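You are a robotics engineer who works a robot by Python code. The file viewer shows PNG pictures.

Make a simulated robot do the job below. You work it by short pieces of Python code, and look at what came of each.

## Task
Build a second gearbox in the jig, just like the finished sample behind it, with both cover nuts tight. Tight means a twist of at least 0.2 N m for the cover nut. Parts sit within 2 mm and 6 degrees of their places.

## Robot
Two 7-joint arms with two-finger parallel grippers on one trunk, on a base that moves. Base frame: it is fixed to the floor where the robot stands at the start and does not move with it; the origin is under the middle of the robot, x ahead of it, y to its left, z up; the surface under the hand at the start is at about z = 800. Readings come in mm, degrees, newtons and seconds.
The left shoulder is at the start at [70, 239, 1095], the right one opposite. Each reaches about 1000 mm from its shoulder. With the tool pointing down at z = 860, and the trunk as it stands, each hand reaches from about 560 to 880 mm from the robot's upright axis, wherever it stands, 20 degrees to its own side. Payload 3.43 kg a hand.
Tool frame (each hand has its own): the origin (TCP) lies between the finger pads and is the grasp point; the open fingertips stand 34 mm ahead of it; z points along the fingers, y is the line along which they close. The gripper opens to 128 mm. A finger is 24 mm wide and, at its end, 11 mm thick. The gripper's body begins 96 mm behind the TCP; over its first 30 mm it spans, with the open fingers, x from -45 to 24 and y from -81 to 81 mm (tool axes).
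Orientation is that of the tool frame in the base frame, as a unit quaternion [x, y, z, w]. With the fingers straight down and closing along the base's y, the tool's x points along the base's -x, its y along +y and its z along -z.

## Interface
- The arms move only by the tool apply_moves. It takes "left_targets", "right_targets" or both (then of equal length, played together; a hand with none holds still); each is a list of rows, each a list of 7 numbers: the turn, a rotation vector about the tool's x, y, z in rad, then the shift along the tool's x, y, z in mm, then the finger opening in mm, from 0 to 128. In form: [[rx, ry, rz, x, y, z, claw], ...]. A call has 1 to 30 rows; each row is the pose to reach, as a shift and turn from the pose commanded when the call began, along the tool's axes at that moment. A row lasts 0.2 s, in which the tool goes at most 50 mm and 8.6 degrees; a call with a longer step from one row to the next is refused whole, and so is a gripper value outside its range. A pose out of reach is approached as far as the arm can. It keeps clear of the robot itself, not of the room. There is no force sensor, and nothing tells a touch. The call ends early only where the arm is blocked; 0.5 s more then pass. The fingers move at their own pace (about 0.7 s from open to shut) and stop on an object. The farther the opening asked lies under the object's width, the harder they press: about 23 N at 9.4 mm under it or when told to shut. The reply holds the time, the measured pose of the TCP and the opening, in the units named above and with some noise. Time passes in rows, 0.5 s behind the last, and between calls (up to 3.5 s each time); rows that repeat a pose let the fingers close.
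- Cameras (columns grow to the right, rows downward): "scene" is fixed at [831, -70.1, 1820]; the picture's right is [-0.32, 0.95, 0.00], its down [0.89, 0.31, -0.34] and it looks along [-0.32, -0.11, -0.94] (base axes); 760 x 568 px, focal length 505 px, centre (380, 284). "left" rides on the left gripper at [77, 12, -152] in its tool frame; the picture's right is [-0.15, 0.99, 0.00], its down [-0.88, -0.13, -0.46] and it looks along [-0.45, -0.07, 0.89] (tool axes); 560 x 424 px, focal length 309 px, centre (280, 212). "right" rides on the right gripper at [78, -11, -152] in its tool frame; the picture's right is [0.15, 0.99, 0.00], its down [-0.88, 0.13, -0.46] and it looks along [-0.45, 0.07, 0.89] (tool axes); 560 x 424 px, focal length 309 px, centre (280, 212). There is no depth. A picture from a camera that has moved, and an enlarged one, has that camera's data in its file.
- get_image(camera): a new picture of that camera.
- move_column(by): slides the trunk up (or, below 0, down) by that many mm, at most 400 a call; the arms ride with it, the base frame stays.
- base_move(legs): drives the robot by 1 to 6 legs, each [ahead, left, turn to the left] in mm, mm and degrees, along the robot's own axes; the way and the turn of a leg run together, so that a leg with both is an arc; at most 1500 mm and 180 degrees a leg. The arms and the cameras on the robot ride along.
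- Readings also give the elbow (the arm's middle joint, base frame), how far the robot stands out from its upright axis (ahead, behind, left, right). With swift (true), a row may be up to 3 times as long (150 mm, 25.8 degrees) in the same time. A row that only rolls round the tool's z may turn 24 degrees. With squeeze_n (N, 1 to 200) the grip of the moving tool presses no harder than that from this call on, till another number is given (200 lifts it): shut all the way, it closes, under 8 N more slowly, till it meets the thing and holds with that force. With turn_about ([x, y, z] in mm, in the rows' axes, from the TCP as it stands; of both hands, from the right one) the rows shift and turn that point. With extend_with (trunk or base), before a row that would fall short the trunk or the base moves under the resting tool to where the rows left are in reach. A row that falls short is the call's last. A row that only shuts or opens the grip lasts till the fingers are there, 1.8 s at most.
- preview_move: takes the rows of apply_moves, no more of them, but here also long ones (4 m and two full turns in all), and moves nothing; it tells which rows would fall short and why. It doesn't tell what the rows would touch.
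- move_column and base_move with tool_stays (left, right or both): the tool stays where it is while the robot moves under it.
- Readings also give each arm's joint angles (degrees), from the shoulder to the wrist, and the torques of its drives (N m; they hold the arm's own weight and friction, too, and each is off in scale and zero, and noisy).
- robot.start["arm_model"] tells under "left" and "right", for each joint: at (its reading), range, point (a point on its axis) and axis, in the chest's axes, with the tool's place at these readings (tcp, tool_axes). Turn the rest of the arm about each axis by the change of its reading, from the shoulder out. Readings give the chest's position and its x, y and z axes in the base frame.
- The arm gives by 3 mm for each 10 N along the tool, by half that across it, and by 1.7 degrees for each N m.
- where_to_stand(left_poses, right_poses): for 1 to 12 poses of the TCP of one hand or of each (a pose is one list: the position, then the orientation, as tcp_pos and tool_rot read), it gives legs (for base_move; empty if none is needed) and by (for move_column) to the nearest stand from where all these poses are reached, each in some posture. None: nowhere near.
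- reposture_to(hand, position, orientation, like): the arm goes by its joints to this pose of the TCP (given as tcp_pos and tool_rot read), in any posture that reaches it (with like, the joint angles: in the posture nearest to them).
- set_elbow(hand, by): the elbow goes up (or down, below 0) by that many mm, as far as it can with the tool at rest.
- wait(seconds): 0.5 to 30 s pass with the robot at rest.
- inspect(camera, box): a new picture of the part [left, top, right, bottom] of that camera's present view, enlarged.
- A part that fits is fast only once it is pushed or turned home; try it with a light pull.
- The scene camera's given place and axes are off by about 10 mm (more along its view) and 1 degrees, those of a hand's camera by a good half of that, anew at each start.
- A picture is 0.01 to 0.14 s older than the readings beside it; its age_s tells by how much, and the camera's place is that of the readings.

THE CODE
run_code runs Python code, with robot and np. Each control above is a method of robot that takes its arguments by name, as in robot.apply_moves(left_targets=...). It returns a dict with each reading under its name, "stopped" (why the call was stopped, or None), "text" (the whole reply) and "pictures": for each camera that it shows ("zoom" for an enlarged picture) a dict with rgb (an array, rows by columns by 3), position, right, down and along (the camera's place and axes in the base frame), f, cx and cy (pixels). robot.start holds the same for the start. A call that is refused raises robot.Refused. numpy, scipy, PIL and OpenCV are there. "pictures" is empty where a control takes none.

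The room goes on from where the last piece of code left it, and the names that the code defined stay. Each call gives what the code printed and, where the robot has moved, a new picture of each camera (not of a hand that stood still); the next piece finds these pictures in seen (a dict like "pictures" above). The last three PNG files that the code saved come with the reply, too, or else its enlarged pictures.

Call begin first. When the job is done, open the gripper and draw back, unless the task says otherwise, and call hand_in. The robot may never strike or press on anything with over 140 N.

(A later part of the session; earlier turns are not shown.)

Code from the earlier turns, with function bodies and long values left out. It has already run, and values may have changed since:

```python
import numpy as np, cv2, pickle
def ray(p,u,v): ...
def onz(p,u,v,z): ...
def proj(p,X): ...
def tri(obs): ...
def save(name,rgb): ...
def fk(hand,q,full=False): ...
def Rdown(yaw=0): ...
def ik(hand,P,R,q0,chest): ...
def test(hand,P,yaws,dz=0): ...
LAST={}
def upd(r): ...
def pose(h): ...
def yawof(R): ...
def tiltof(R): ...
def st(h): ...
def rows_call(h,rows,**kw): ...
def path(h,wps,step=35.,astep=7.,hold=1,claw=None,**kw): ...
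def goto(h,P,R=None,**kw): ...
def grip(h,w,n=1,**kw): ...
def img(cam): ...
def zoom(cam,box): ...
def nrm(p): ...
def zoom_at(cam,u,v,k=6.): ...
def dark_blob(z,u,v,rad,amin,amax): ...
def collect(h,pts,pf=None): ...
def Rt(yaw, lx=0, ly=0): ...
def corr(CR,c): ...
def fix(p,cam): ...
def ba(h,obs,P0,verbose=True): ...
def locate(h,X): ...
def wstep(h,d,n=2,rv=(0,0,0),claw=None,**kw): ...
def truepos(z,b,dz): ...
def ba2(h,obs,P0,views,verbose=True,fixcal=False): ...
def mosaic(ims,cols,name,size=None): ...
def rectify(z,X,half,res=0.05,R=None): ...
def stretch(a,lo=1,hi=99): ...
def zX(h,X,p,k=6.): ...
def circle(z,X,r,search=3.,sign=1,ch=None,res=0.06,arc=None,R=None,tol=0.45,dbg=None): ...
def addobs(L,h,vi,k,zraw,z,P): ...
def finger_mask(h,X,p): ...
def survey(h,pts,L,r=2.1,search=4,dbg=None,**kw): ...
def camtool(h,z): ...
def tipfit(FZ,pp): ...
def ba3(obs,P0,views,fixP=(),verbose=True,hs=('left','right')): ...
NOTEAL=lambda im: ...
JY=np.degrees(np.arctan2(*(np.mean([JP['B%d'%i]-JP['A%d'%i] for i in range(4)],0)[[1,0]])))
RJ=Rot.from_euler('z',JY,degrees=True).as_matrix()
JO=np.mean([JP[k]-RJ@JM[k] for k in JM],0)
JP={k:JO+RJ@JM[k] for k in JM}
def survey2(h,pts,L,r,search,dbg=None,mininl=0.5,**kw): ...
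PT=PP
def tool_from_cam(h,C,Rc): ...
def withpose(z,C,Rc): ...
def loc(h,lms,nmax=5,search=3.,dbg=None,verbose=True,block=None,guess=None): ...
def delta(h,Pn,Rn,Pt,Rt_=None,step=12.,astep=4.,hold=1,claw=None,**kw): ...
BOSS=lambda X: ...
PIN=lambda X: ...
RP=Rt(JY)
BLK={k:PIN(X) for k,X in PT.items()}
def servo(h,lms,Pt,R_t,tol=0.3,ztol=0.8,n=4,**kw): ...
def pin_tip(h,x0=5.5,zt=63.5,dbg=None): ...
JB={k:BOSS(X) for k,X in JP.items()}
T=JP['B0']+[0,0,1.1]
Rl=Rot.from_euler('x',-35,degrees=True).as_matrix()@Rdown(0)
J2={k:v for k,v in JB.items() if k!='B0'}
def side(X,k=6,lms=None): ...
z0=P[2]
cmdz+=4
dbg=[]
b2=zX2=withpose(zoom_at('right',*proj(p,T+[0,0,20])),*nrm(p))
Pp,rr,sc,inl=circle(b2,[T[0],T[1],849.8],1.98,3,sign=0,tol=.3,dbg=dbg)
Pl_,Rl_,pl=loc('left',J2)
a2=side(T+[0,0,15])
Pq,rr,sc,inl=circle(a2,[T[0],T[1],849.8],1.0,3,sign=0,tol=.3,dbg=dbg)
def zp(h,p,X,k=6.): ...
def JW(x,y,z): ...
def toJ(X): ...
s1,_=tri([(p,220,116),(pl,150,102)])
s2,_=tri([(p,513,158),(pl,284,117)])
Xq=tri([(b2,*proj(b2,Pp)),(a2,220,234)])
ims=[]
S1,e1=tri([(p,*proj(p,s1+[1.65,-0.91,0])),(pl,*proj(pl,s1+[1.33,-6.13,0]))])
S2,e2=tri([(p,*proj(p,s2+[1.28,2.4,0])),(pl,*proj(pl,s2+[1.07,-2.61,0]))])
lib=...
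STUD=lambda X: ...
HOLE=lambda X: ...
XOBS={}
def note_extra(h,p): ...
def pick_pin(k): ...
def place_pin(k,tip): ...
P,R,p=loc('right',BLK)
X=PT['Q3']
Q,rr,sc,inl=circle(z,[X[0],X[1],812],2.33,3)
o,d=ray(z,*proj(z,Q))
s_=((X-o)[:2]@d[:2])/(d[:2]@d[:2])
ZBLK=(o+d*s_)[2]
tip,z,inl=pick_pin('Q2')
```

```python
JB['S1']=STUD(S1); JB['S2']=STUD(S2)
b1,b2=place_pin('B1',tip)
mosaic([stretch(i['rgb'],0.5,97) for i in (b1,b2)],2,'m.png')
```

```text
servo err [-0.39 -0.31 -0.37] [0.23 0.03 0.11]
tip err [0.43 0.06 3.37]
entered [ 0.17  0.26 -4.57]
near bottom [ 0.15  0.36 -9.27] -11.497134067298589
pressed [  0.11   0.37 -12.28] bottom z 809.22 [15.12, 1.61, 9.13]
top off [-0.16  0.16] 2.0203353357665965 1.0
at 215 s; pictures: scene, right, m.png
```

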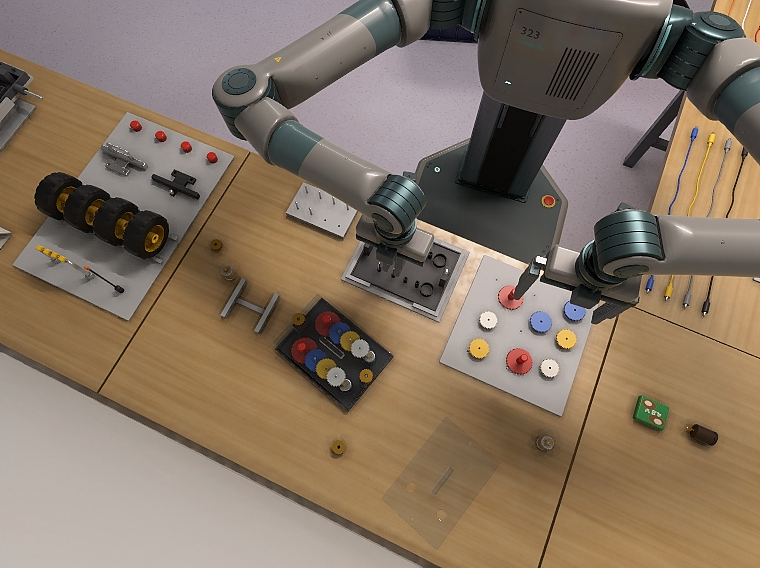

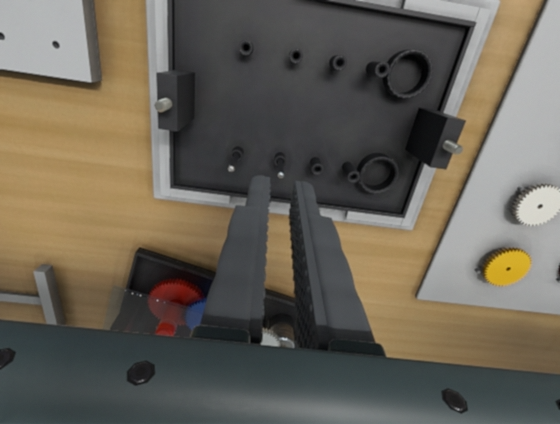

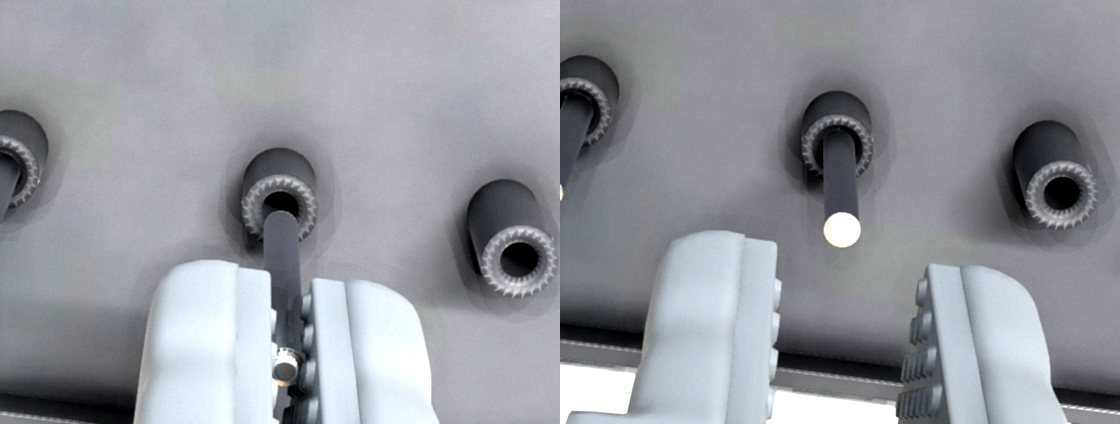

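```python
ims=[]
for a,b in [('Q1','B2'),('Q0','B3')]:
    tip,z,inl=pick_pin(a); assert inl>0.7 and abs(tip[0]-6)<1.5
    b1,b2=place_pin(b,tip); ims+=[stretch(i['rgb'],0.5,97) for i in (b1,b2)]
    mosaic(ims,2,'m.png')
```

```text
servo err [-0.37 -0.24  0.71] [0.09 0.04 0.08]
  servo err [ 0.39 -0.35  0.01] [0.04 0.14 0.08]
width 2.5 pin in tool [ 6.12 -0.32 23.1 ]
tip [ 6.42 -0.24 61.93] 1.9787018856918763 0.9026222840039643 1.0
  servo err [-0.15 -0.05  0.53] [0.03 0.04 0.07]
tip err [0.2  0.02 2.47]
entered [ 0.19  0.13 -3.69]
near bottom [  0.02  -0.23 -15.72] -17.99713406729859
pressed [ -0.19   0.07 -17.93] bottom z 810.06 [13.59, 1.63, 6.88]
top off [-0.21  0.04] 2.022083825038163 1.0
  servo err [ 0.03  0.28 -0.32] [ 0.04 -0.01  0.07]
  servo err [-0.03 -0.2   0.31] [0.06 0.06 0.08]
width 2.8 pin in tool [ 6.76 -0.2  22.39]
tip [ 7.   -0.24 61.25] 1.9798197371481587 0.8937420581064873 1.0
  servo err [ 0.28  0.19 -0.16] [ 0.06 -0.18  0.03]
tip err [-0.48 -0.25  3.18]
entered [ 0.13 -0.21 -3.69]
near bottom [ -0.01  -0.36 -22.85] -24.49713406729859
pressed [ -0.03  -0.29 -24.49] bottom z 810.01 [14.38, 1.6, 7.18]
top off [-0.05 -0.23] 2.0256089526527097 1.0
at 261 s; pictures: scene, right, m.png
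```

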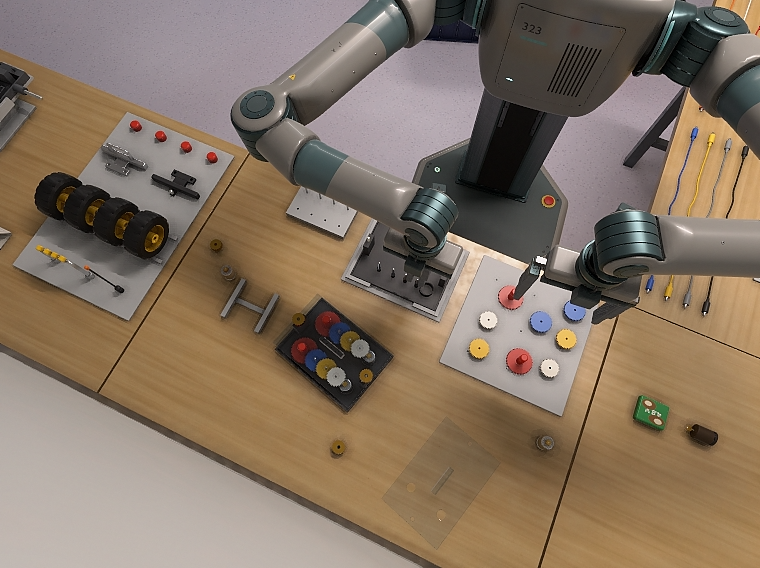

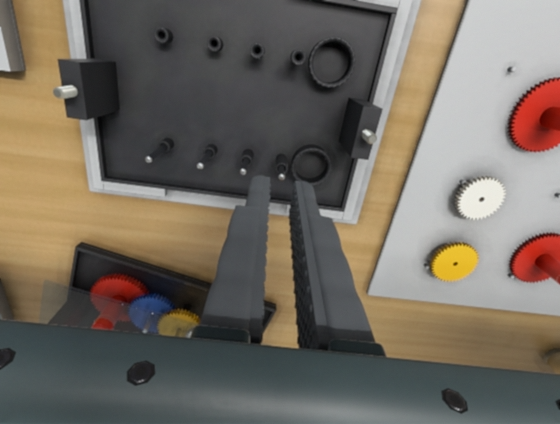

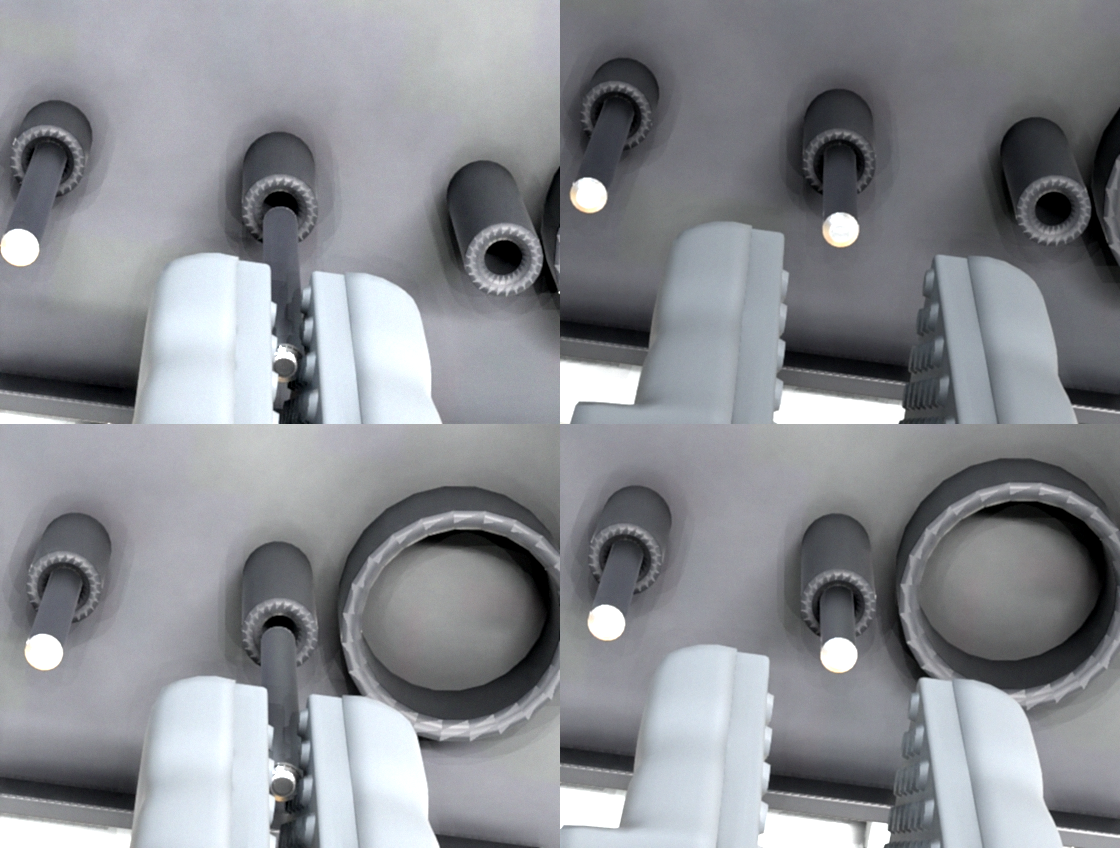

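```python
for k,o in XOBS.items():
    X_,e=tri([a[:3] for a in o]); print(k,toJ(X_),np.round(e,2),np.round([a[3] for a in o],2),np.round([a[4] for a in o],2))
```

```text
S2 [ -0.01 133.91 868.41] [0.03 0.   0.01 0.01 0.01 0.02] [1.97 1.97 1.96 1.96 1.98 1.97] [0.86 0.88 0.85 0.83 0.76 0.75]
MA [-36.13 113.24 813.5 ] [0.01 0.01] [12.45 12.46] [0.55 0.56]
MB [ 36.05 109.99 821.52] [0.02 0.03 0.04 0.01 0.06 0.01] [12.44 12.43 12.45 12.44 12.47 12.46] [0.77 0.82 0.77 0.77 0.75 0.72]
S1 [ -0.03 -40.01 868.29] [0.01 0.01 0.02 0.02] [2.01 1.99 1.97 1.97] [0.62 0.74 0.81 0.84]
at 261 s; pictures: none, as the robot has not moved
```

```python
S1=JW(0,-40,868.35); S2=JW(0,133.93,868.35)
RING=lambda X:(X,12.45,dict(ch=NOTEAL,res=0.1,tol=0.6))
JB['S1']=STUD(S1); JB['S2']=STUD(S2); JB['MA']=RING(JW(-36,110,821.5)); JB['MB']=RING(JW(36,110,821.5))
ims=[]
for a,b in [('P3','A0'),('P2','A1')]:
    tip,z,inl=pick_pin(a); assert inl>0.7 and abs(tip[0]-6)<1.6
    b1,b2=place_pin(b,tip); ims+=[stretch(i['rgb'],0.5,97) for i in (b1,b2)]
    mosaic(ims,2,'m.png')
```

```text
servo err [0.56 0.42 0.29] [ 0.16 -0.08 -0.34]
  servo err [-0.05  0.21  0.53] [-0.16  0.12 -0.07]
width 2.4 pin in tool [ 6.11  0.29 22.56]
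tip [ 6.8  -0.26 61.25] 1.9740018946469164 0.8913612066402111 1.0
  servo err [-0.28 -0.08  1.07] [ 0.17  0.04 -0.14]
tip err [ 0.32 -0.12  1.92]
entered [ 0.01  0.29 -3.47]
near bottom [ 0.12  0.3  -9.71] -11.497134067298589
pressed [  0.24   0.3  -11.61] bottom z 809.89 [13.01, 1.65, 7.15]
top off [0.04 0.11] 2.0140075229612475 1.0
  servo err [-0.99 -0.22  0.19] [ 0.03 -0.04 -0.12]
  servo err [-0.12  0.24 -0.47] [-0.05 -0.15 -0.01]
width 2.5 pin in tool [ 6.73  0.17 23.64]
tip [ 6.77 -0.27 62.37] 1.968944041069943 0.9010606580630713 1.0
  servo err [-0.34  0.3  -0.17] [ 0.04 -0.06 -0.08]
tip err [ 0.27 -0.36  3.18]
entered [ 0.17  0.14 -5.01]
near bottom [  0.2    0.24 -10.42] -11.497134067298589
pressed [  0.1    0.36 -11.51] bottom z 809.99 [12.89, 0.58, 7.58]
top off [0.03 0.18] 2.012931648386011 1.0
at 301 s; pictures: scene, right, m.png
```

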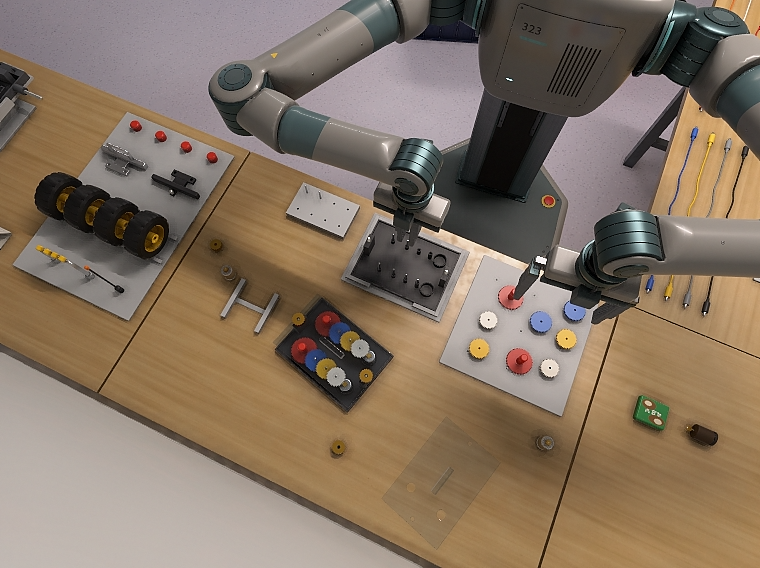

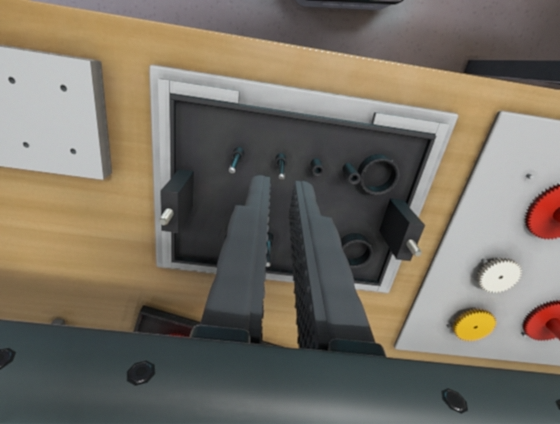

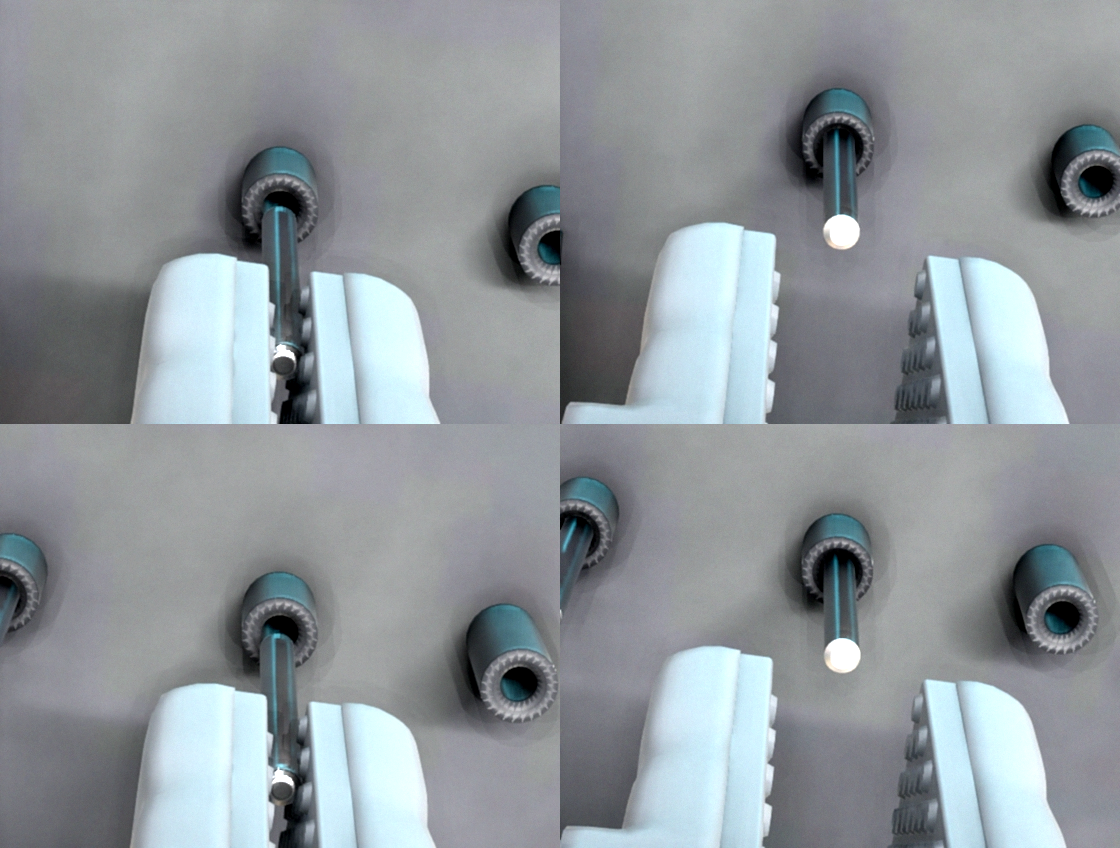

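```python
ims=[]
for a,b in [('P1','A2'),('P0','A3')]:
    tip,z,inl=pick_pin(a); assert inl>0.7 and abs(tip[0]-6)<1.6
    b1,b2=place_pin(b,tip); ims+=[stretch(i['rgb'],0.5,97) for i in (b1,b2)]
    mosaic(ims,2,'m.png')
```

```text
servo err [-0.04  0.13  0.77] [ 0.07  0.02 -0.19]
  servo err [-0.29 -0.16 -0.18] [-0.05 -0.08 -0.16]
width 2.9 pin in tool [ 5.86 -0.04 24.28]
tip [ 6.44 -0.22 63.03] 1.9805658262005785 0.8755667387527988 1.0
  servo err [0.15 0.47 0.18] [-0.13  0.08  0.2 ]
tip err [-0.06 -0.3   2.81]
entered [ 0.87  0.51 -2.47]
Traceback (most recent call last):
  File "code45", line 5, in <module>
    b1,b2=place_pin(b,tip); ims+=[stretch(i['rgb'],0.5,97) for i in (b1,b2)]
          ~~~~~~~~~^^^^^^^
AssertionError
at 316 s; pictures: scene, right, 1407_zoom.png, 1408_zoom.png, 1409_zoom.png
```

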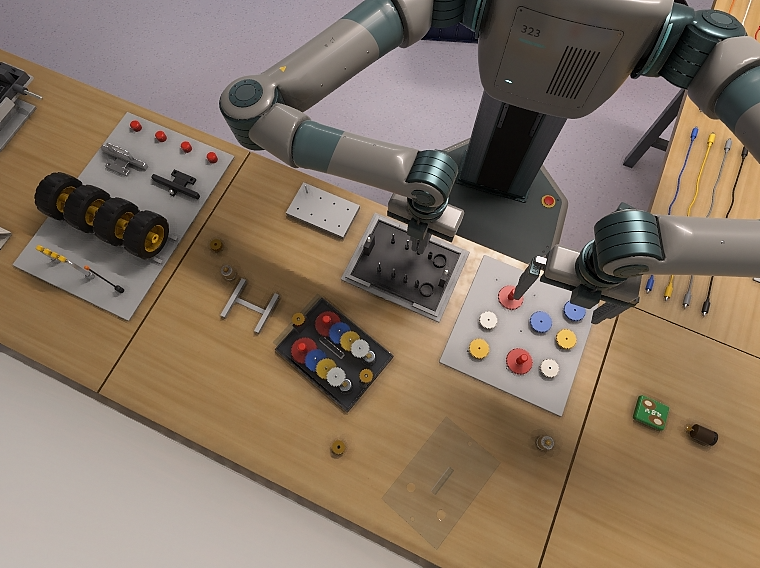

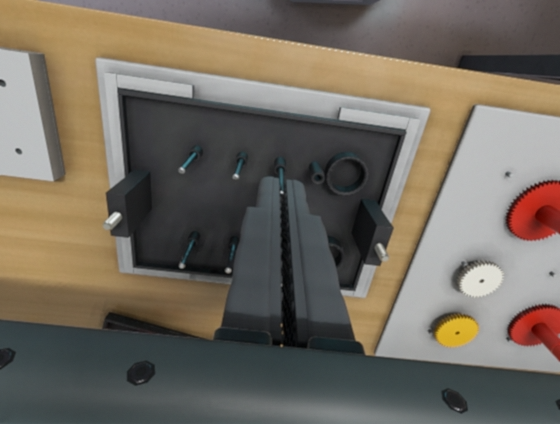

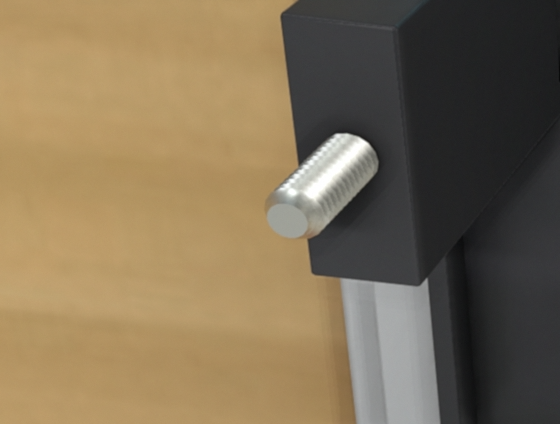

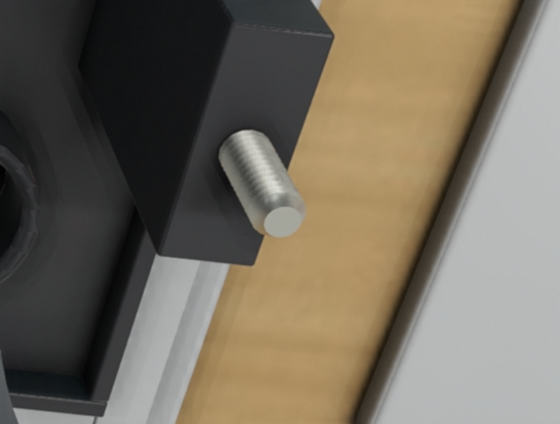

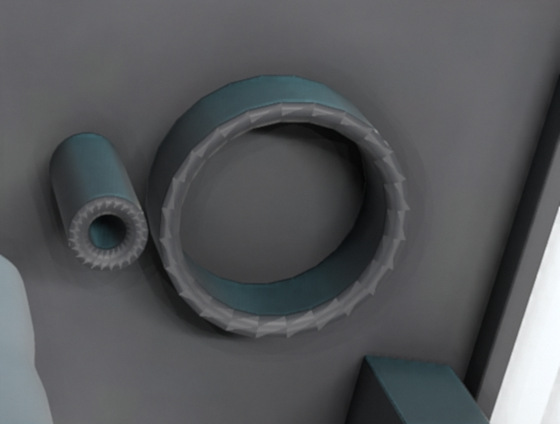

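```python
T=JP['A2']+[0,0,1.1]
P,R,p=loc('right',JB,nmax=5); print(P+R@tip-T, LAST['right_joint torques'])
b=zp('right',p,T); o=stretch(b['rgb'],0.5,97).copy()
for X_ in (JP['A2'],P+R@(tip-[0,0,43])):
    a=proj(b,X_); cv2.circle(o,(int(a[0]),int(a[1])),1,(255,0,0),-1)
mosaic([o],1,'m.png',(1120,848))
```

```text
loc right P [ 397.09 -140.18  889.57] yaw -6.55 lean [0.08 0.15] d [-0.97 -0.44  0.06] maxres 0.04 A3,S1,S2,MA
[ 0.87  0.52 -2.47] [15.48, 0.94, 10.51, 0.18, -0.56, -0.24, 0.12]
at 316 s; pictures: m.png
```

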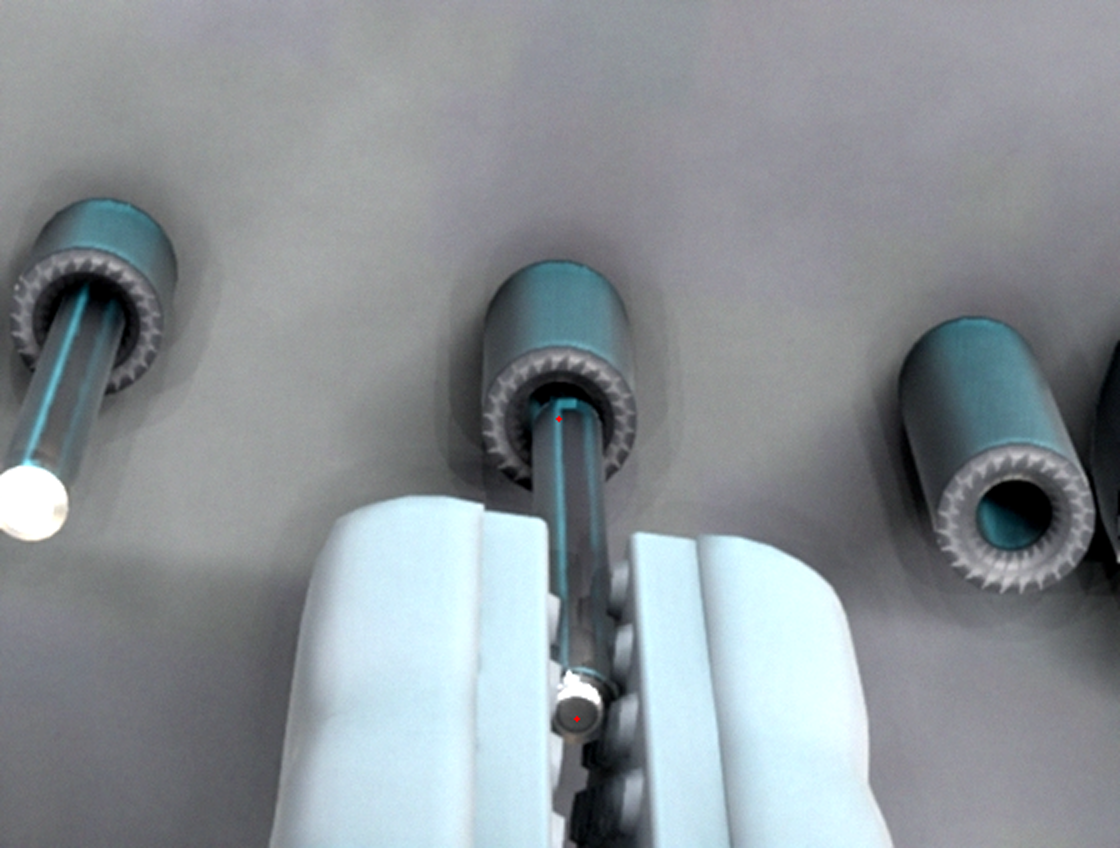

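```python
lib=r'''
def insert_pin(k,tip):
    h='right'; T=JP[k]+[0,0,1.1]
    for t in range(6):
        P,R,p=loc(h,JB,nmax=4,verbose=False); e=P+R@tip-T; print('at',e)
        if e[2]<-3.3 and np.linalg.norm(e[:2])<0.8: break
        if np.linalg.norm(e[:2])>0.55: delta(h,P,R,P+[-e[0]*.9,-e[1]*.9,(2.5 if e[2]<-1 else 0)],step=1.5)
        else: delta(h,P,R,P+[-e[0]*.4,-e[1]*.4,-4.5-e[2]],step=1.5)
    else: raise Exception('not entered')
    zb=810-T[2]
    delta(h,P,R,P+[0,0,zb+1.5-e[2]],step=2)
    P,R,p=loc(h,JB,nmax=4,verbose=False); e=P+R@tip-T; print('near bottom',e,zb)
    assert e[2]<zb+4
    delta(h,P,R,P+[0,0,zb-4.-e[2]],step=1.5)
    P,R,p=loc(h,JB,nmax=4,verbose=False); e=P+R@tip-T; print('pressed',e,'bottom z %.2f'%(T[2]+e[2]),LAST['right_joint torques'][:3])
    delta(h,P,R,P+[0,0,3.3],step=2)
    grip(h,14,2)
    delta(h,P,R,P+[0,0,32],step=10)
    P,R,p=loc(h,JB,nmax=4,verbose=False)
    b2=zp(h,p,T*[1,1,0]+[0,0,845]); Pp,rr,sc,inl=circle(b2,[T[0],T[1],851.45],1.98,3,sign=0,tol=.3); print('top off',(Pp-T)[:2],rr,inl)
    return b2
def place_pin(k,tip):
    h='right'; T=JP[k]+[0,0,1.1]; Ph=T-RP@tip; Pn=pose(h)[0]
    path(h,[([Pn[0],Pn[1],945],RP),([Ph[0],Ph[1],945],RP),(Ph+[0,0,14],RP)],step=28)
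    P,R,p=loc(h,JB,nmax=4,verbose=False)
    JB.pop(k,None)
    delta(h,P,R,Ph+[0,0,3],RP,step=4)
    P,R,p=servo(h,JB,Ph+[0,0,3],RP,tol=0.55,ztol=1.3,nmax=4,verbose=False)
    return insert_pin(k,tip)
'''
open('/workdir/lib13.py','w').write(lib); exec(lib)
b1=insert_pin('A2',tip)
tip,z,inl=pick_pin('P0'); assert inl>0.7 and abs(tip[0]-6)<1.6
b2=place_pin('A3',tip)
mosaic([stretch(i['rgb'],0.5,97) for i in (b1,b2)],2,'m.png')
```

```text
at [ 0.87  0.51 -2.47]
at [-0.13 -0.23 -1.72]
at [ 0.18 -0.14 -5.12]
near bottom [  0.11   0.24 -15.99] -17.99713406729859
pressed [  0.26   0.14 -18.73] bottom z 809.27 [14.6, 0.57, 8.84]
top off [-0.11  0.15] 2.0181619292327735 1.0
  servo err [-0.39 -0.23 -0.13] [ 0.13  0.02 -0.19]
  servo err [ 0.09 -0.36 -0.19] [ 0.07  0.05 -0.19]
width 2.9 pin in tool [ 6.24 -0.29 23.51]
tip [ 6.51 -0.29 62.35] 1.9788379808737542 0.9017150958402568 1.0
  servo err [-0.24  0.35  0.23] [ 0.12 -0.09  0.25]
at [ 0.14 -0.45  2.77]
at [ 0.03 -0.28 -3.73]
no landmarks ['S1!']
near bottom [  0.42  -0.79 -22.67] -24.49713406729859
no landmarks ['S1!']
pressed [  0.57  -0.52 -25.07] bottom z 809.43 [13.41, 0.79, 6.76]
top off [ 0.08 -0.06] 2.0206748110428663 1.0
at 348 s; pictures: scene, right, m.png
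```

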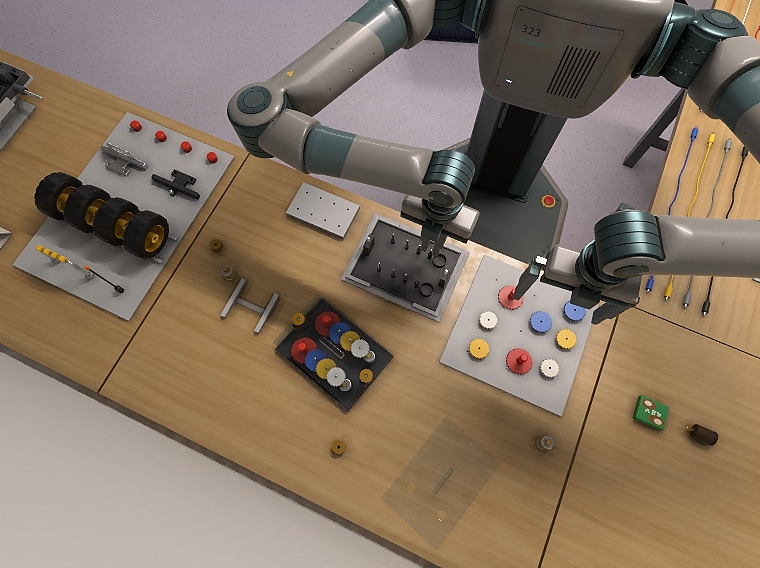

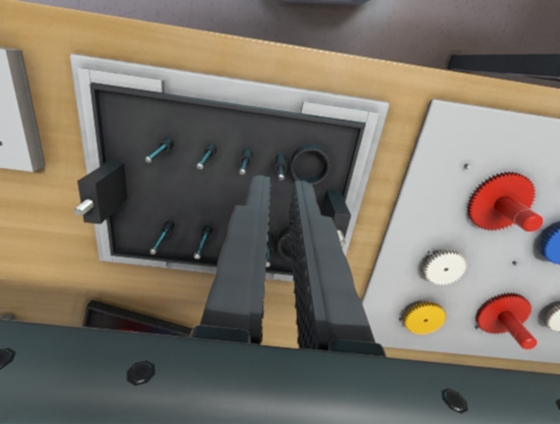

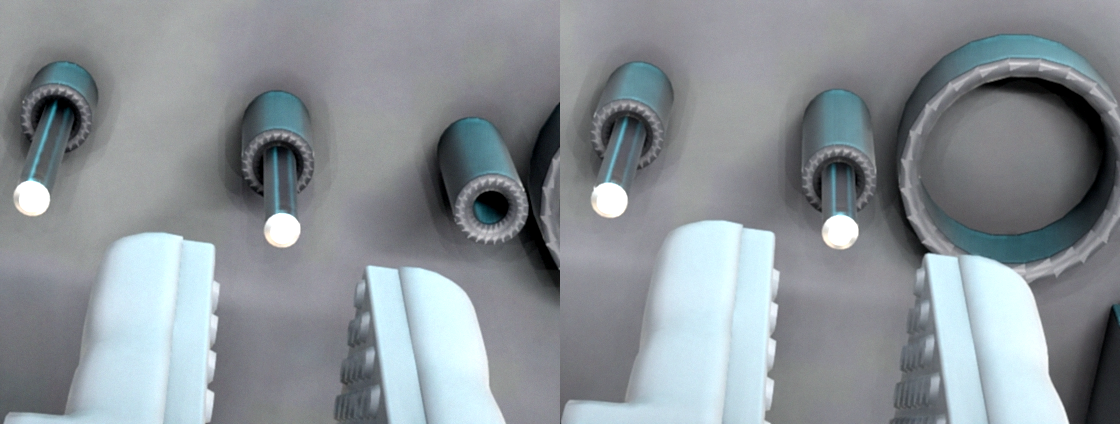

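```python
TP={k:np.array([X[0],X[1],851.45]) for k,X in JP.items()}
TO={}
for Pq,Rq in [([430,-160,930],Rt(0)),([425,-160,930],Rt(-90)),([425,-160,930],Rt(-150))]:
    goto('right',Pq,Rq,claw=128,hold=2); P,R,p=loc('right',JB)
    for k,X in TP.items():
        if finger_mask('right',X,p):
            z=zp('right',p,X); Q,rr,sc,inl=circle(z,X,1.98,2,sign=0,tol=.3)
            if inl>0.6: TO.setdefault(k,[]).append((z,*proj(z,Q)))
for k,o in TO.items():
    X_,e=tri(o); print(k,X_-TP[k],np.round(e,2)); TP[k]=X_
path('right',[([450,-300,960],Rt(-60)),([560,-510,930],Rt(-45))]); st('right')
```

```text
loc right P [ 430.39 -158.75  929.98] yaw -0.16 lean [-0.04 -0.14] d [-0.87  0.32 -0.27] maxres 0.00 S1!,MA!,MB
  loc right P [ 424.53 -161.1   929.79] yaw -90.11 lean [-0.48  0.31] d [ 0.42 -0.49 -0.04] maxres 1.08 S1,S2,MB,MA
  loc right P [ 427.35 -160.15  929.38] yaw -150.08 lean [-1.12  0.07] d [ 1.71  0.42 -1.09] maxres 0.83 S1,S2,MB,MA!
A0 [-0.06  0.03  0.21] [0.07 0.13 0.09]
A1 [-0.22  0.12  0.21] [0.06 0.1  0.09]
A2 [-0.24  0.18  0.24] [0.05 0.08 0.08]
A3 [-0.09 -0.08  0.27] [0.03 0.05 0.05]
B0 [-0.05  0.09 -0.12] [0.2  0.09 0.26]
B1 [-0.31  0.15  0.06] [0.18 0.08 0.23]
B2 [-0.35  0.09  0.19] [0.16 0.06 0.19]
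B3 [-0.27 -0.18  0.33] [0.12 0.05 0.13]
right P [ 559.8 -510.3  932.4] yaw -44.7 lean [ 0.27 -0.24] w 127.8 q [85.7, 58.5, -73.8, 78.8, -95.1, 101.4, -115.8] stop None
at 360 s; pictures: scene, right, 1566_zoom.png, 1567_zoom.png, 1568_zoom.png
```

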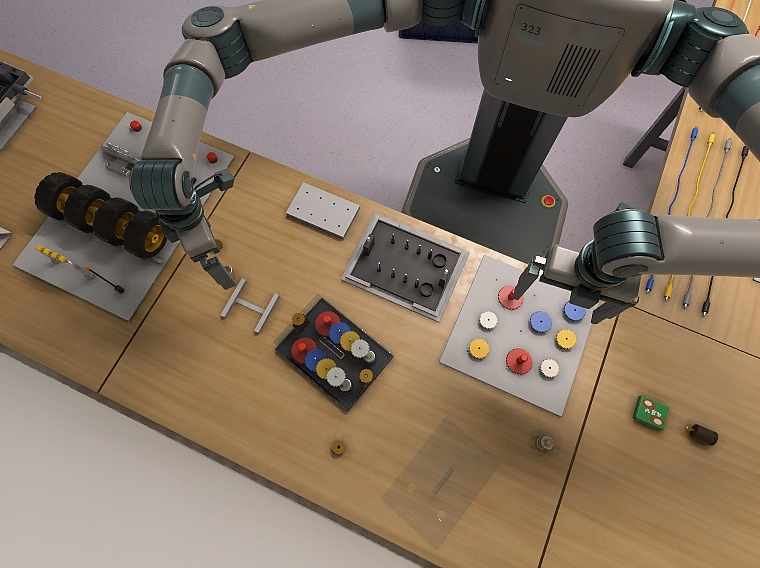

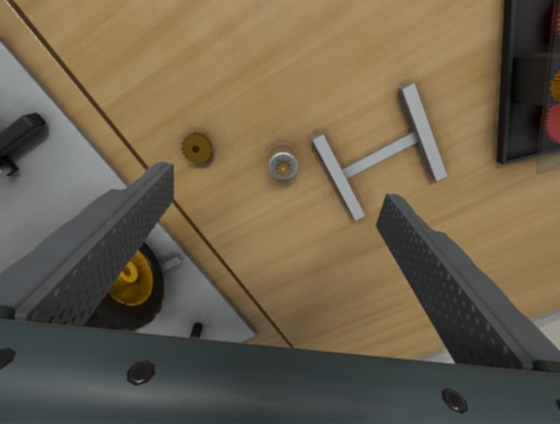

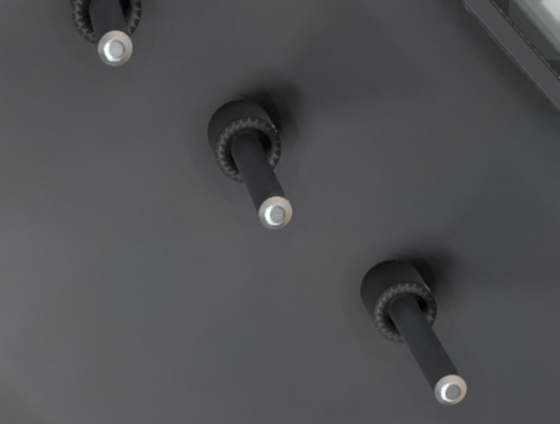

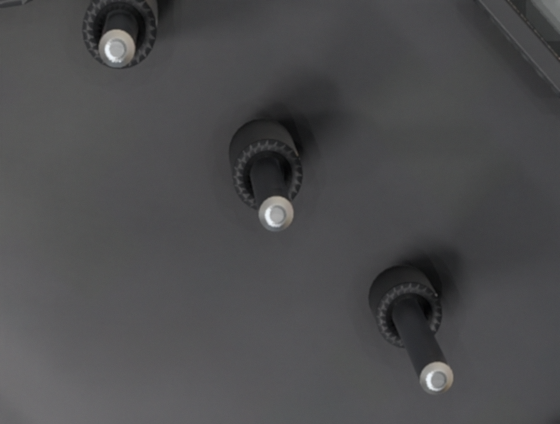

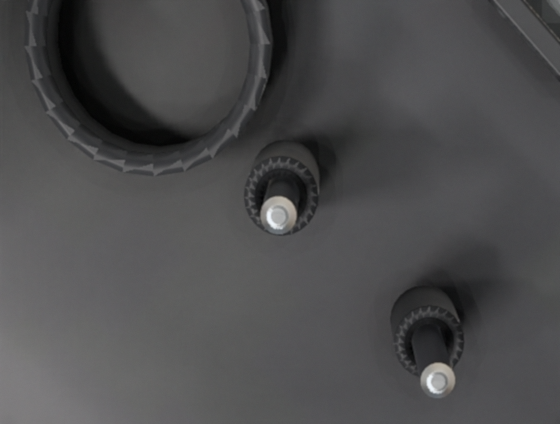

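```python
def locread(h):
    praw=img(h); p=fix(praw,h); C0,R0=nrm(p); Pm=pose(h)[0]; Pp,Rp=tool_from_cam(h,C0,R0); C0=C0+(Pm-Pp)/2
    P,R=tool_from_cam(h,C0,R0); return P,R,withpose(p,C0,R0)
P,R,p=locread('right')
XM=onz(p,283,166,830); XN=onz(p,196,149,812); print(XM,XN)
za=[zp('right',p,XM),zp('right',p,XN)]
goto('right',[560,-530,925],Rt(-110,0,-20),hold=2); P,R,p2=locread('right')
za+=[zp('right',p2,XM),zp('right',p2,XN)]
mosaic([z['rgb'] for z in za],2,'m.png')
```

```text
[ 564.26 -509.87  830.  ] [ 512.31 -564.24  812.  ]
at 362 s; pictures: scene, right, m.png
```

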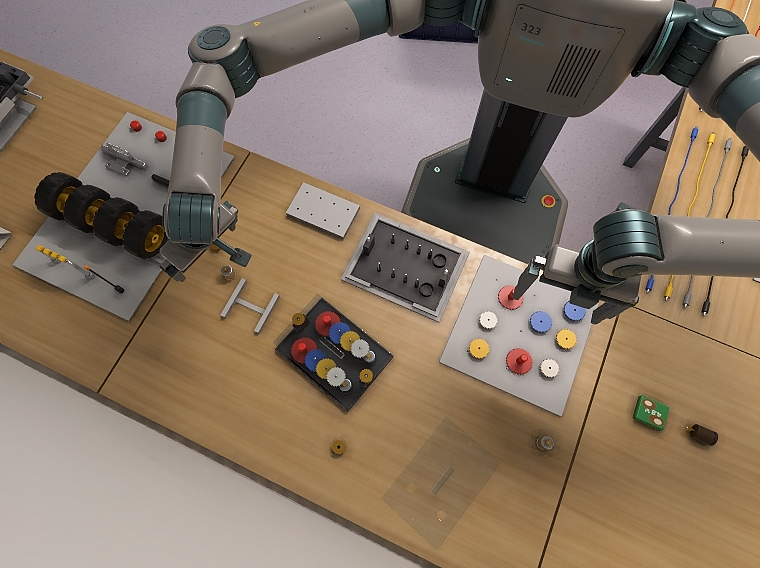

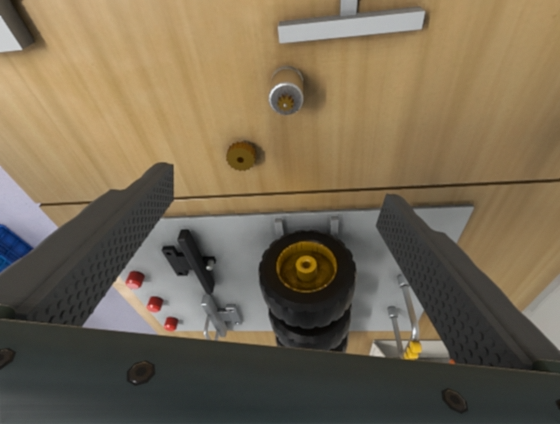

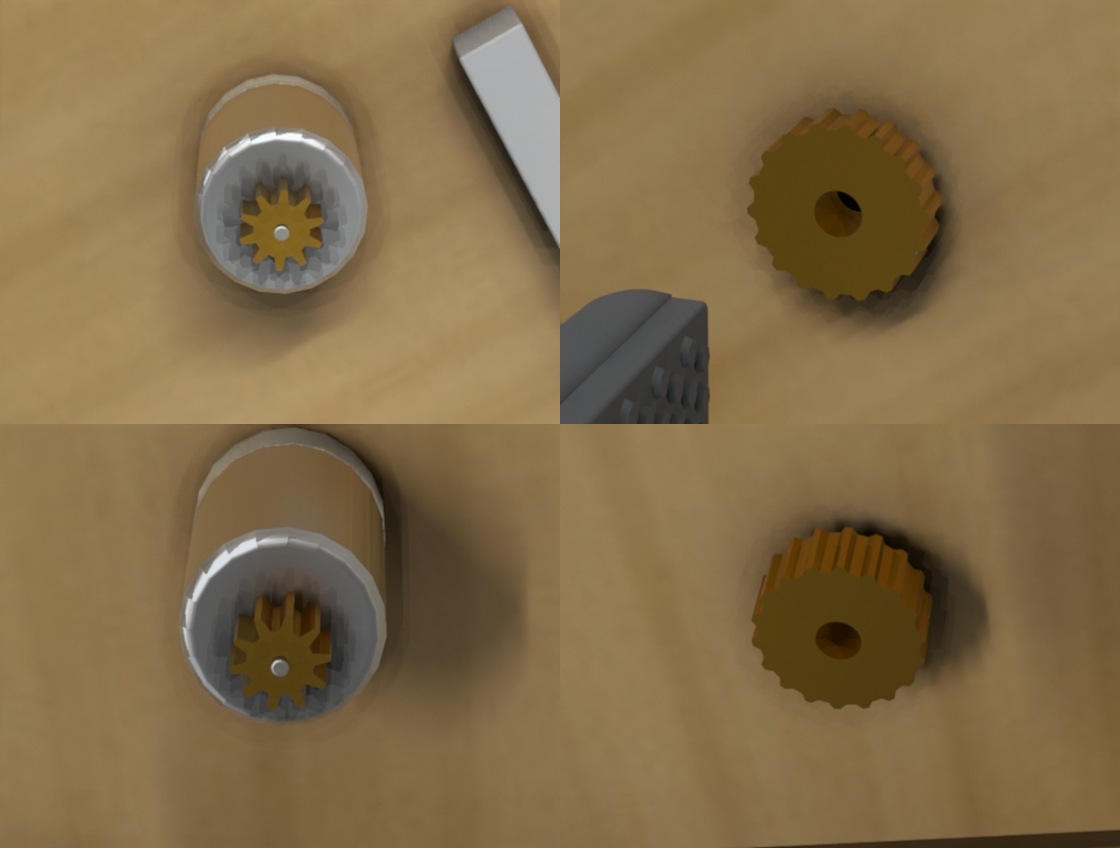

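```python
XS,e=tri([(za[0],281.5,233),(za[2],280,667-424)]); print('shaft top',XS,e)
XT,e=tri([(za[0],283,211),(za[2],284,625-424)]); print('body top',XT,e)
XN,e=tri([(za[1],838-560,213.5),(za[3],838.5-560,640.5-424)]); print('nut top',XN,e)
dbg=[]
for z in (za[0],za[2]):
    print(circle(z,XT,12,2,sign=0,res=0.1,tol=0.8,dbg=dbg)); print(circle(z,XS,1.05,2,sign=-1,ch=2,tol=0.3,dbg=dbg))
for z in (za[1],za[3]):
    print(circle(z,XN,3.2,2,sign=1,ch=1,tol=0.5,dbg=dbg)); dbg.append(rectify(z,XN,16,0.1))
mosaic(dbg,4,'m.png',(300,300))
```

```text
shaft top [ 564.56 -509.95  837.47] [np.float64(0.1357677462606605), np.float64(0.1357677462605066)]
body top [ 564.82 -509.67  828.11] [np.float64(0.15156976446064235), np.float64(0.15156976446078269)]
nut top [ 512.22 -564.19  813.09] [np.float64(0.010954464152134571), np.float64(0.01095446415212586)]
(array([ 565.2 , -510.19,  828.11]), np.float64(11.717680763156203), np.float64(0.5105188382665464), np.float64(0.5333333333333333))
(array([ 564.71, -510.08,  837.47]), np.float64(1.0317856361399975), np.float64(0.980668429791803), np.float64(1.0))
(array([ 564.81, -509.98,  828.11]), np.float64(11.624037662907629), np.float64(0.37542949006757004), np.float64(0.4916666666666667))
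(array([ 564.47, -509.96,  837.47]), np.float64(1.0162663653185666), np.float64(0.9724269118638661), np.float64(1.0))
(array([ 512.31, -564.27,  813.09]), np.float64(3.3731908707714395), np.float64(0.7950304554428271), np.float64(1.0))
(array([ 512.19, -564.24,  813.09]), np.float64(3.361894666273103), np.float64(0.9013272496665885), np.float64(1.0))
at 362 s; pictures: m.png
```

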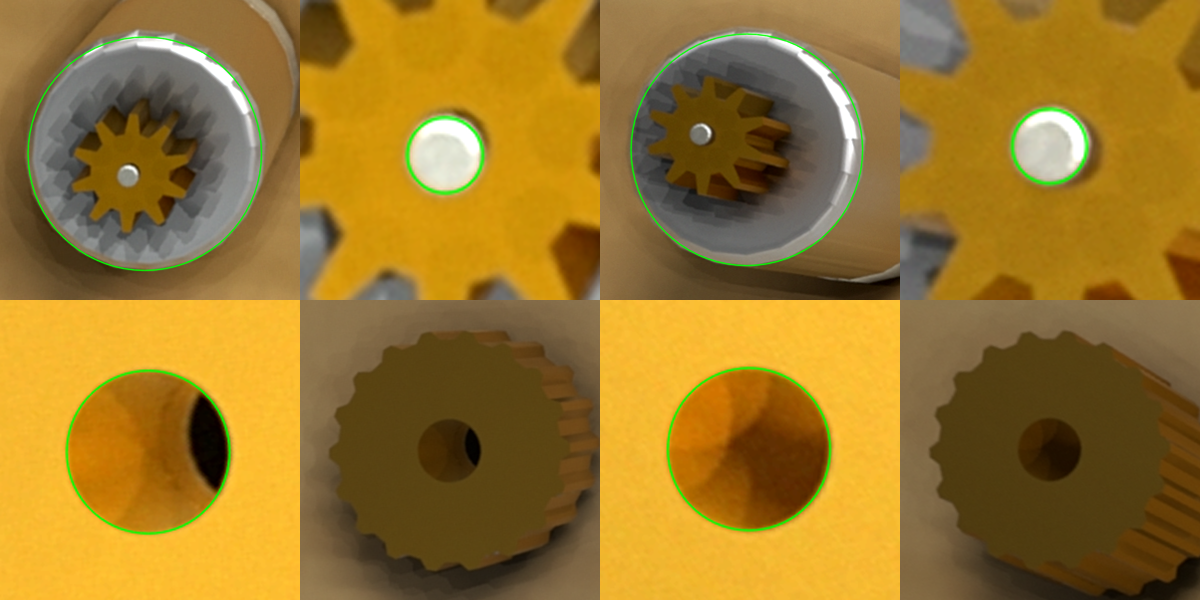

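```python
SHAFT=lambda X:(X,1.03,dict(sign=-1,ch=2,tol=0.3))
NUTH=lambda X:(X,3.36,dict(sign=1,ch=1,tol=0.5))
XS=np.array([564.6,-510.0,837.5]); XN=np.array([512.25,-564.25,813.1])
LM={'shaft':SHAFT(XS),'nut':NUTH(XN)}
Rg=Rt(-45); Pg=np.array([XS[0],XS[1],852.])
path('right',[([562,-515,925],Rg),(Pg+[0,0,35],Rg)],claw=40)
P,R,p=servo('right',LM,Pg+[0,0,26],Rg,tol=1.0,ztol=10)
delta('right',P,R,Pg,Rg,step=8)
P,R,p=servo('right',LM,Pg,Rg,tol=0.6,n=3)
z=zp('right',p,XS,3)
```

```text
loc right P [ 564.16 -510.31  886.14] yaw -44.87 lean [-0.08 -0.18] d [-0.13  0.54 -0.34] maxres 0.01 shaft,nut
  servo err [ 0.44  0.31 -8.14] [ 0.18 -0.08 -0.13]
  loc right P [ 565.37 -509.62  852.39] yaw -44.92 lean [-0.15 -0.18] d [-0.06  0.62  0.89] maxres 0.01 shaft,nut
  loc right P [ 565.14 -509.7   852.09] yaw -44.91 lean [-0.   -0.17] d [ 0.52  0.6  -0.18] maxres 0.01 shaft,nut
  loc right P [ 564.98 -509.81  851.83] yaw -44.90 lean [-0.01 -0.17] d [ 0.11  0.59 -0.19] maxres 0.00 shaft,nut
  servo err [-0.38 -0.19  0.17] [ 0.17 -0.01 -0.1 ]
at 368 s; pictures: scene, right, 1593_zoom.png, 1594_zoom.png, 1595_zoom.png
```

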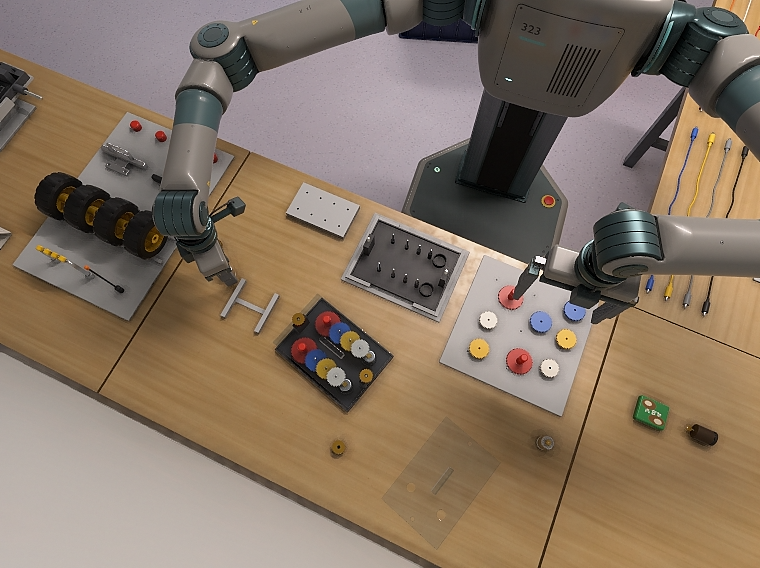

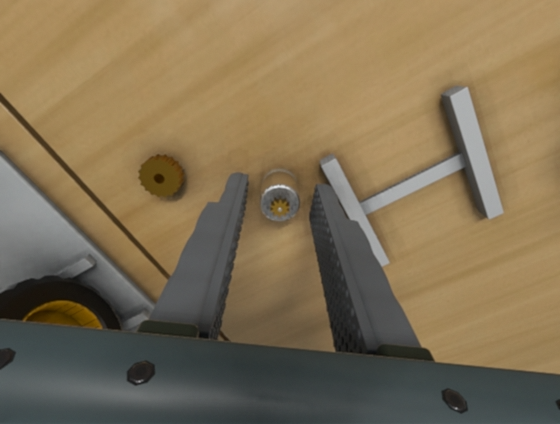

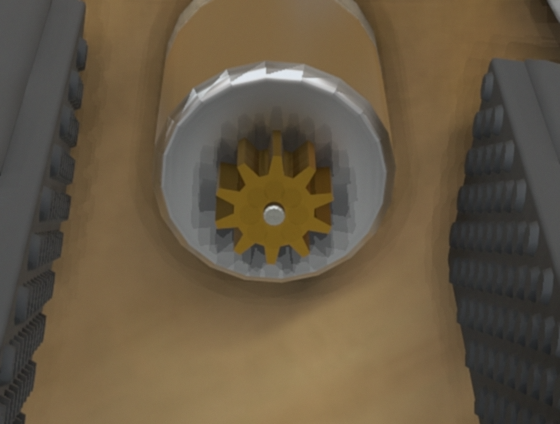

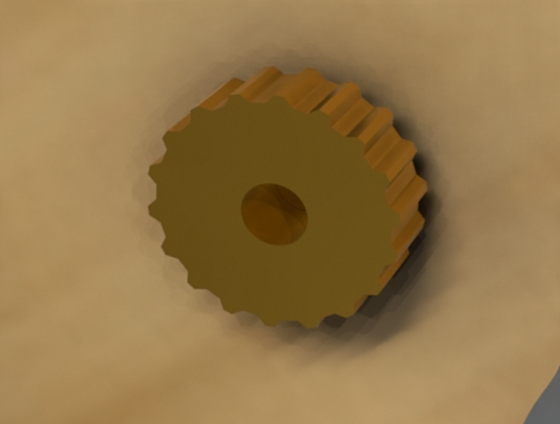

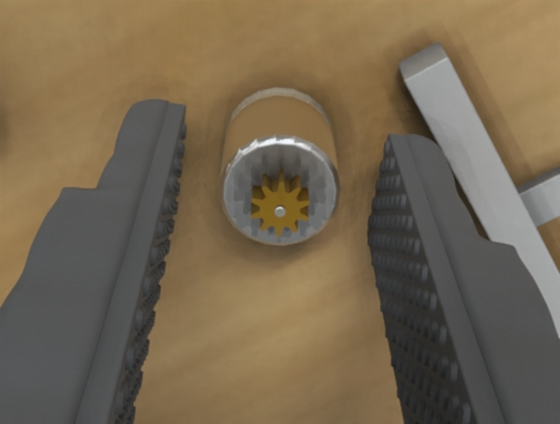

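```python
src=open('/workdir/lib9.py').read()
src=src.replace("""    s=least_squares(res,np.zeros(6),loss='soft_l1',f_scale=2.)
    C=C0""","""    while True:
        s=least_squares(res,np.zeros(6),loss='soft_l1',f_scale=2.)
        ee=0.04*np.linalg.norm(s.fun[:2*len(obs)].reshape(-1,2),axis=1)
        if ee.max()<0.3 or len(obs)<=2: break
        j=ee.argmax(); out.append('-'+obs[j][0]); obs.pop(j); Xs=np.delete(Xs,j,0); ab=np.delete(ab,j,0)
    if len(obs)<2 or ee.max()>0.3: print('  weak fix',out,ee)
    C=C0""")
open('/workdir/lib9.py','w').write(src); exec(src)
lib=r'''
def inhand(h,X,r,search=3.,k=6.,dbg=None,**kw):
    p=camtool(h,img(h)); z=camtool(h,zoom_at(h,*proj(p,X),k))
    return circle(z,X,r,search,dbg=dbg,**kw)+(z,)
PTOP=lambda X:(X,2.01,dict(sign=0,tol=0.3))
HALF=lambda th:(np.sin(th)>0.2)*1.
'''
open('/workdir/lib14.py','w').write(lib); exec(lib)
JL={k:PTOP(X) for k,X in TP.items()}
zs=P[2]-XS[2]
grip('right',0,2); st('right'); dbg=[]
print(inhand('right',[0,0,zs],1.03,sign=-1,ch=2,tol=.3,dbg=dbg)[:4])
delta('right',P,R,P+[0,0,20],step=7)
Ms,rr,sc,inl,z=inhand('right',[0,0,zs],1.03,sign=-1,ch=2,tol=.3,dbg=dbg); print(Ms,rr,inl)
print(inhand('right',[0,0,zs+36],12,sign=0,res=0.1,tol=0.8,arc=HALF,dbg=dbg)[:4])
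RM=Rt(JY-90); TM=JW(36,110,822.7)
path('right',[([565,-510,950],Rg),([500,-300,950],Rt(-70)),([TM[0],TM[1],950],RM),([TM[0],TM[1],915],RM)],step=30); st('right')
P,R,p=loc('right',JL,nmax=6)
Ms,rr,sc,inl,z=inhand('right',[0,0,zs],1.03,sign=-1,ch=2,tol=.3,dbg=dbg); print(Ms,rr,inl)
print(inhand('right',[0,0,zs+36],12,sign=0,res=0.1,tol=0.8,arc=HALF,dbg=dbg)[:4])
mosaic(dbg,5,'m.png',(240,240))
```

```text
right P [ 564.8 -510.8  851.5] yaw -44.8 lean [-0.04 -0.11] w 22.1 q [78.1, 57.9, -74.3, 77.7, -97.6, 93.9, -116.6] stop None
(array([ 0.1 , -0.31, 14.33]), np.float64(1.0240822506160445), np.float64(0.9517981594722709), np.float64(1.0))
[ 0.1  -0.31 14.33] 1.0237431671765815 1.0
(array([ 0.42, -0.23, 50.33]), np.float64(11.977405423810673), np.float64(0.7702212121057296), np.float64(1.0))
right P [468.1 -97.4 916.3] yaw -96.3 lean [0.09 0.08] w 22.1 q [82.5, 28.2, -73.6, 109.0, -92.6, 104.0, -4.3] stop None
  loc right P [467.71 -98.73 915.87] yaw -96.26 lean [0.07 0.12] d [-0.49 -0.32 -0.32] maxres 0.04 A0,B3!,B2,A3,A1,A2
[ 0.09 -0.3  14.33] 1.0159482770179116 1.0
(array([ 0.48, -0.25, 50.33]), np.float64(11.977401688260711), np.float64(0.8710642876372081), np.float64(0.9811320754716981))
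at 375 s; pictures: scene, right, m.png
```

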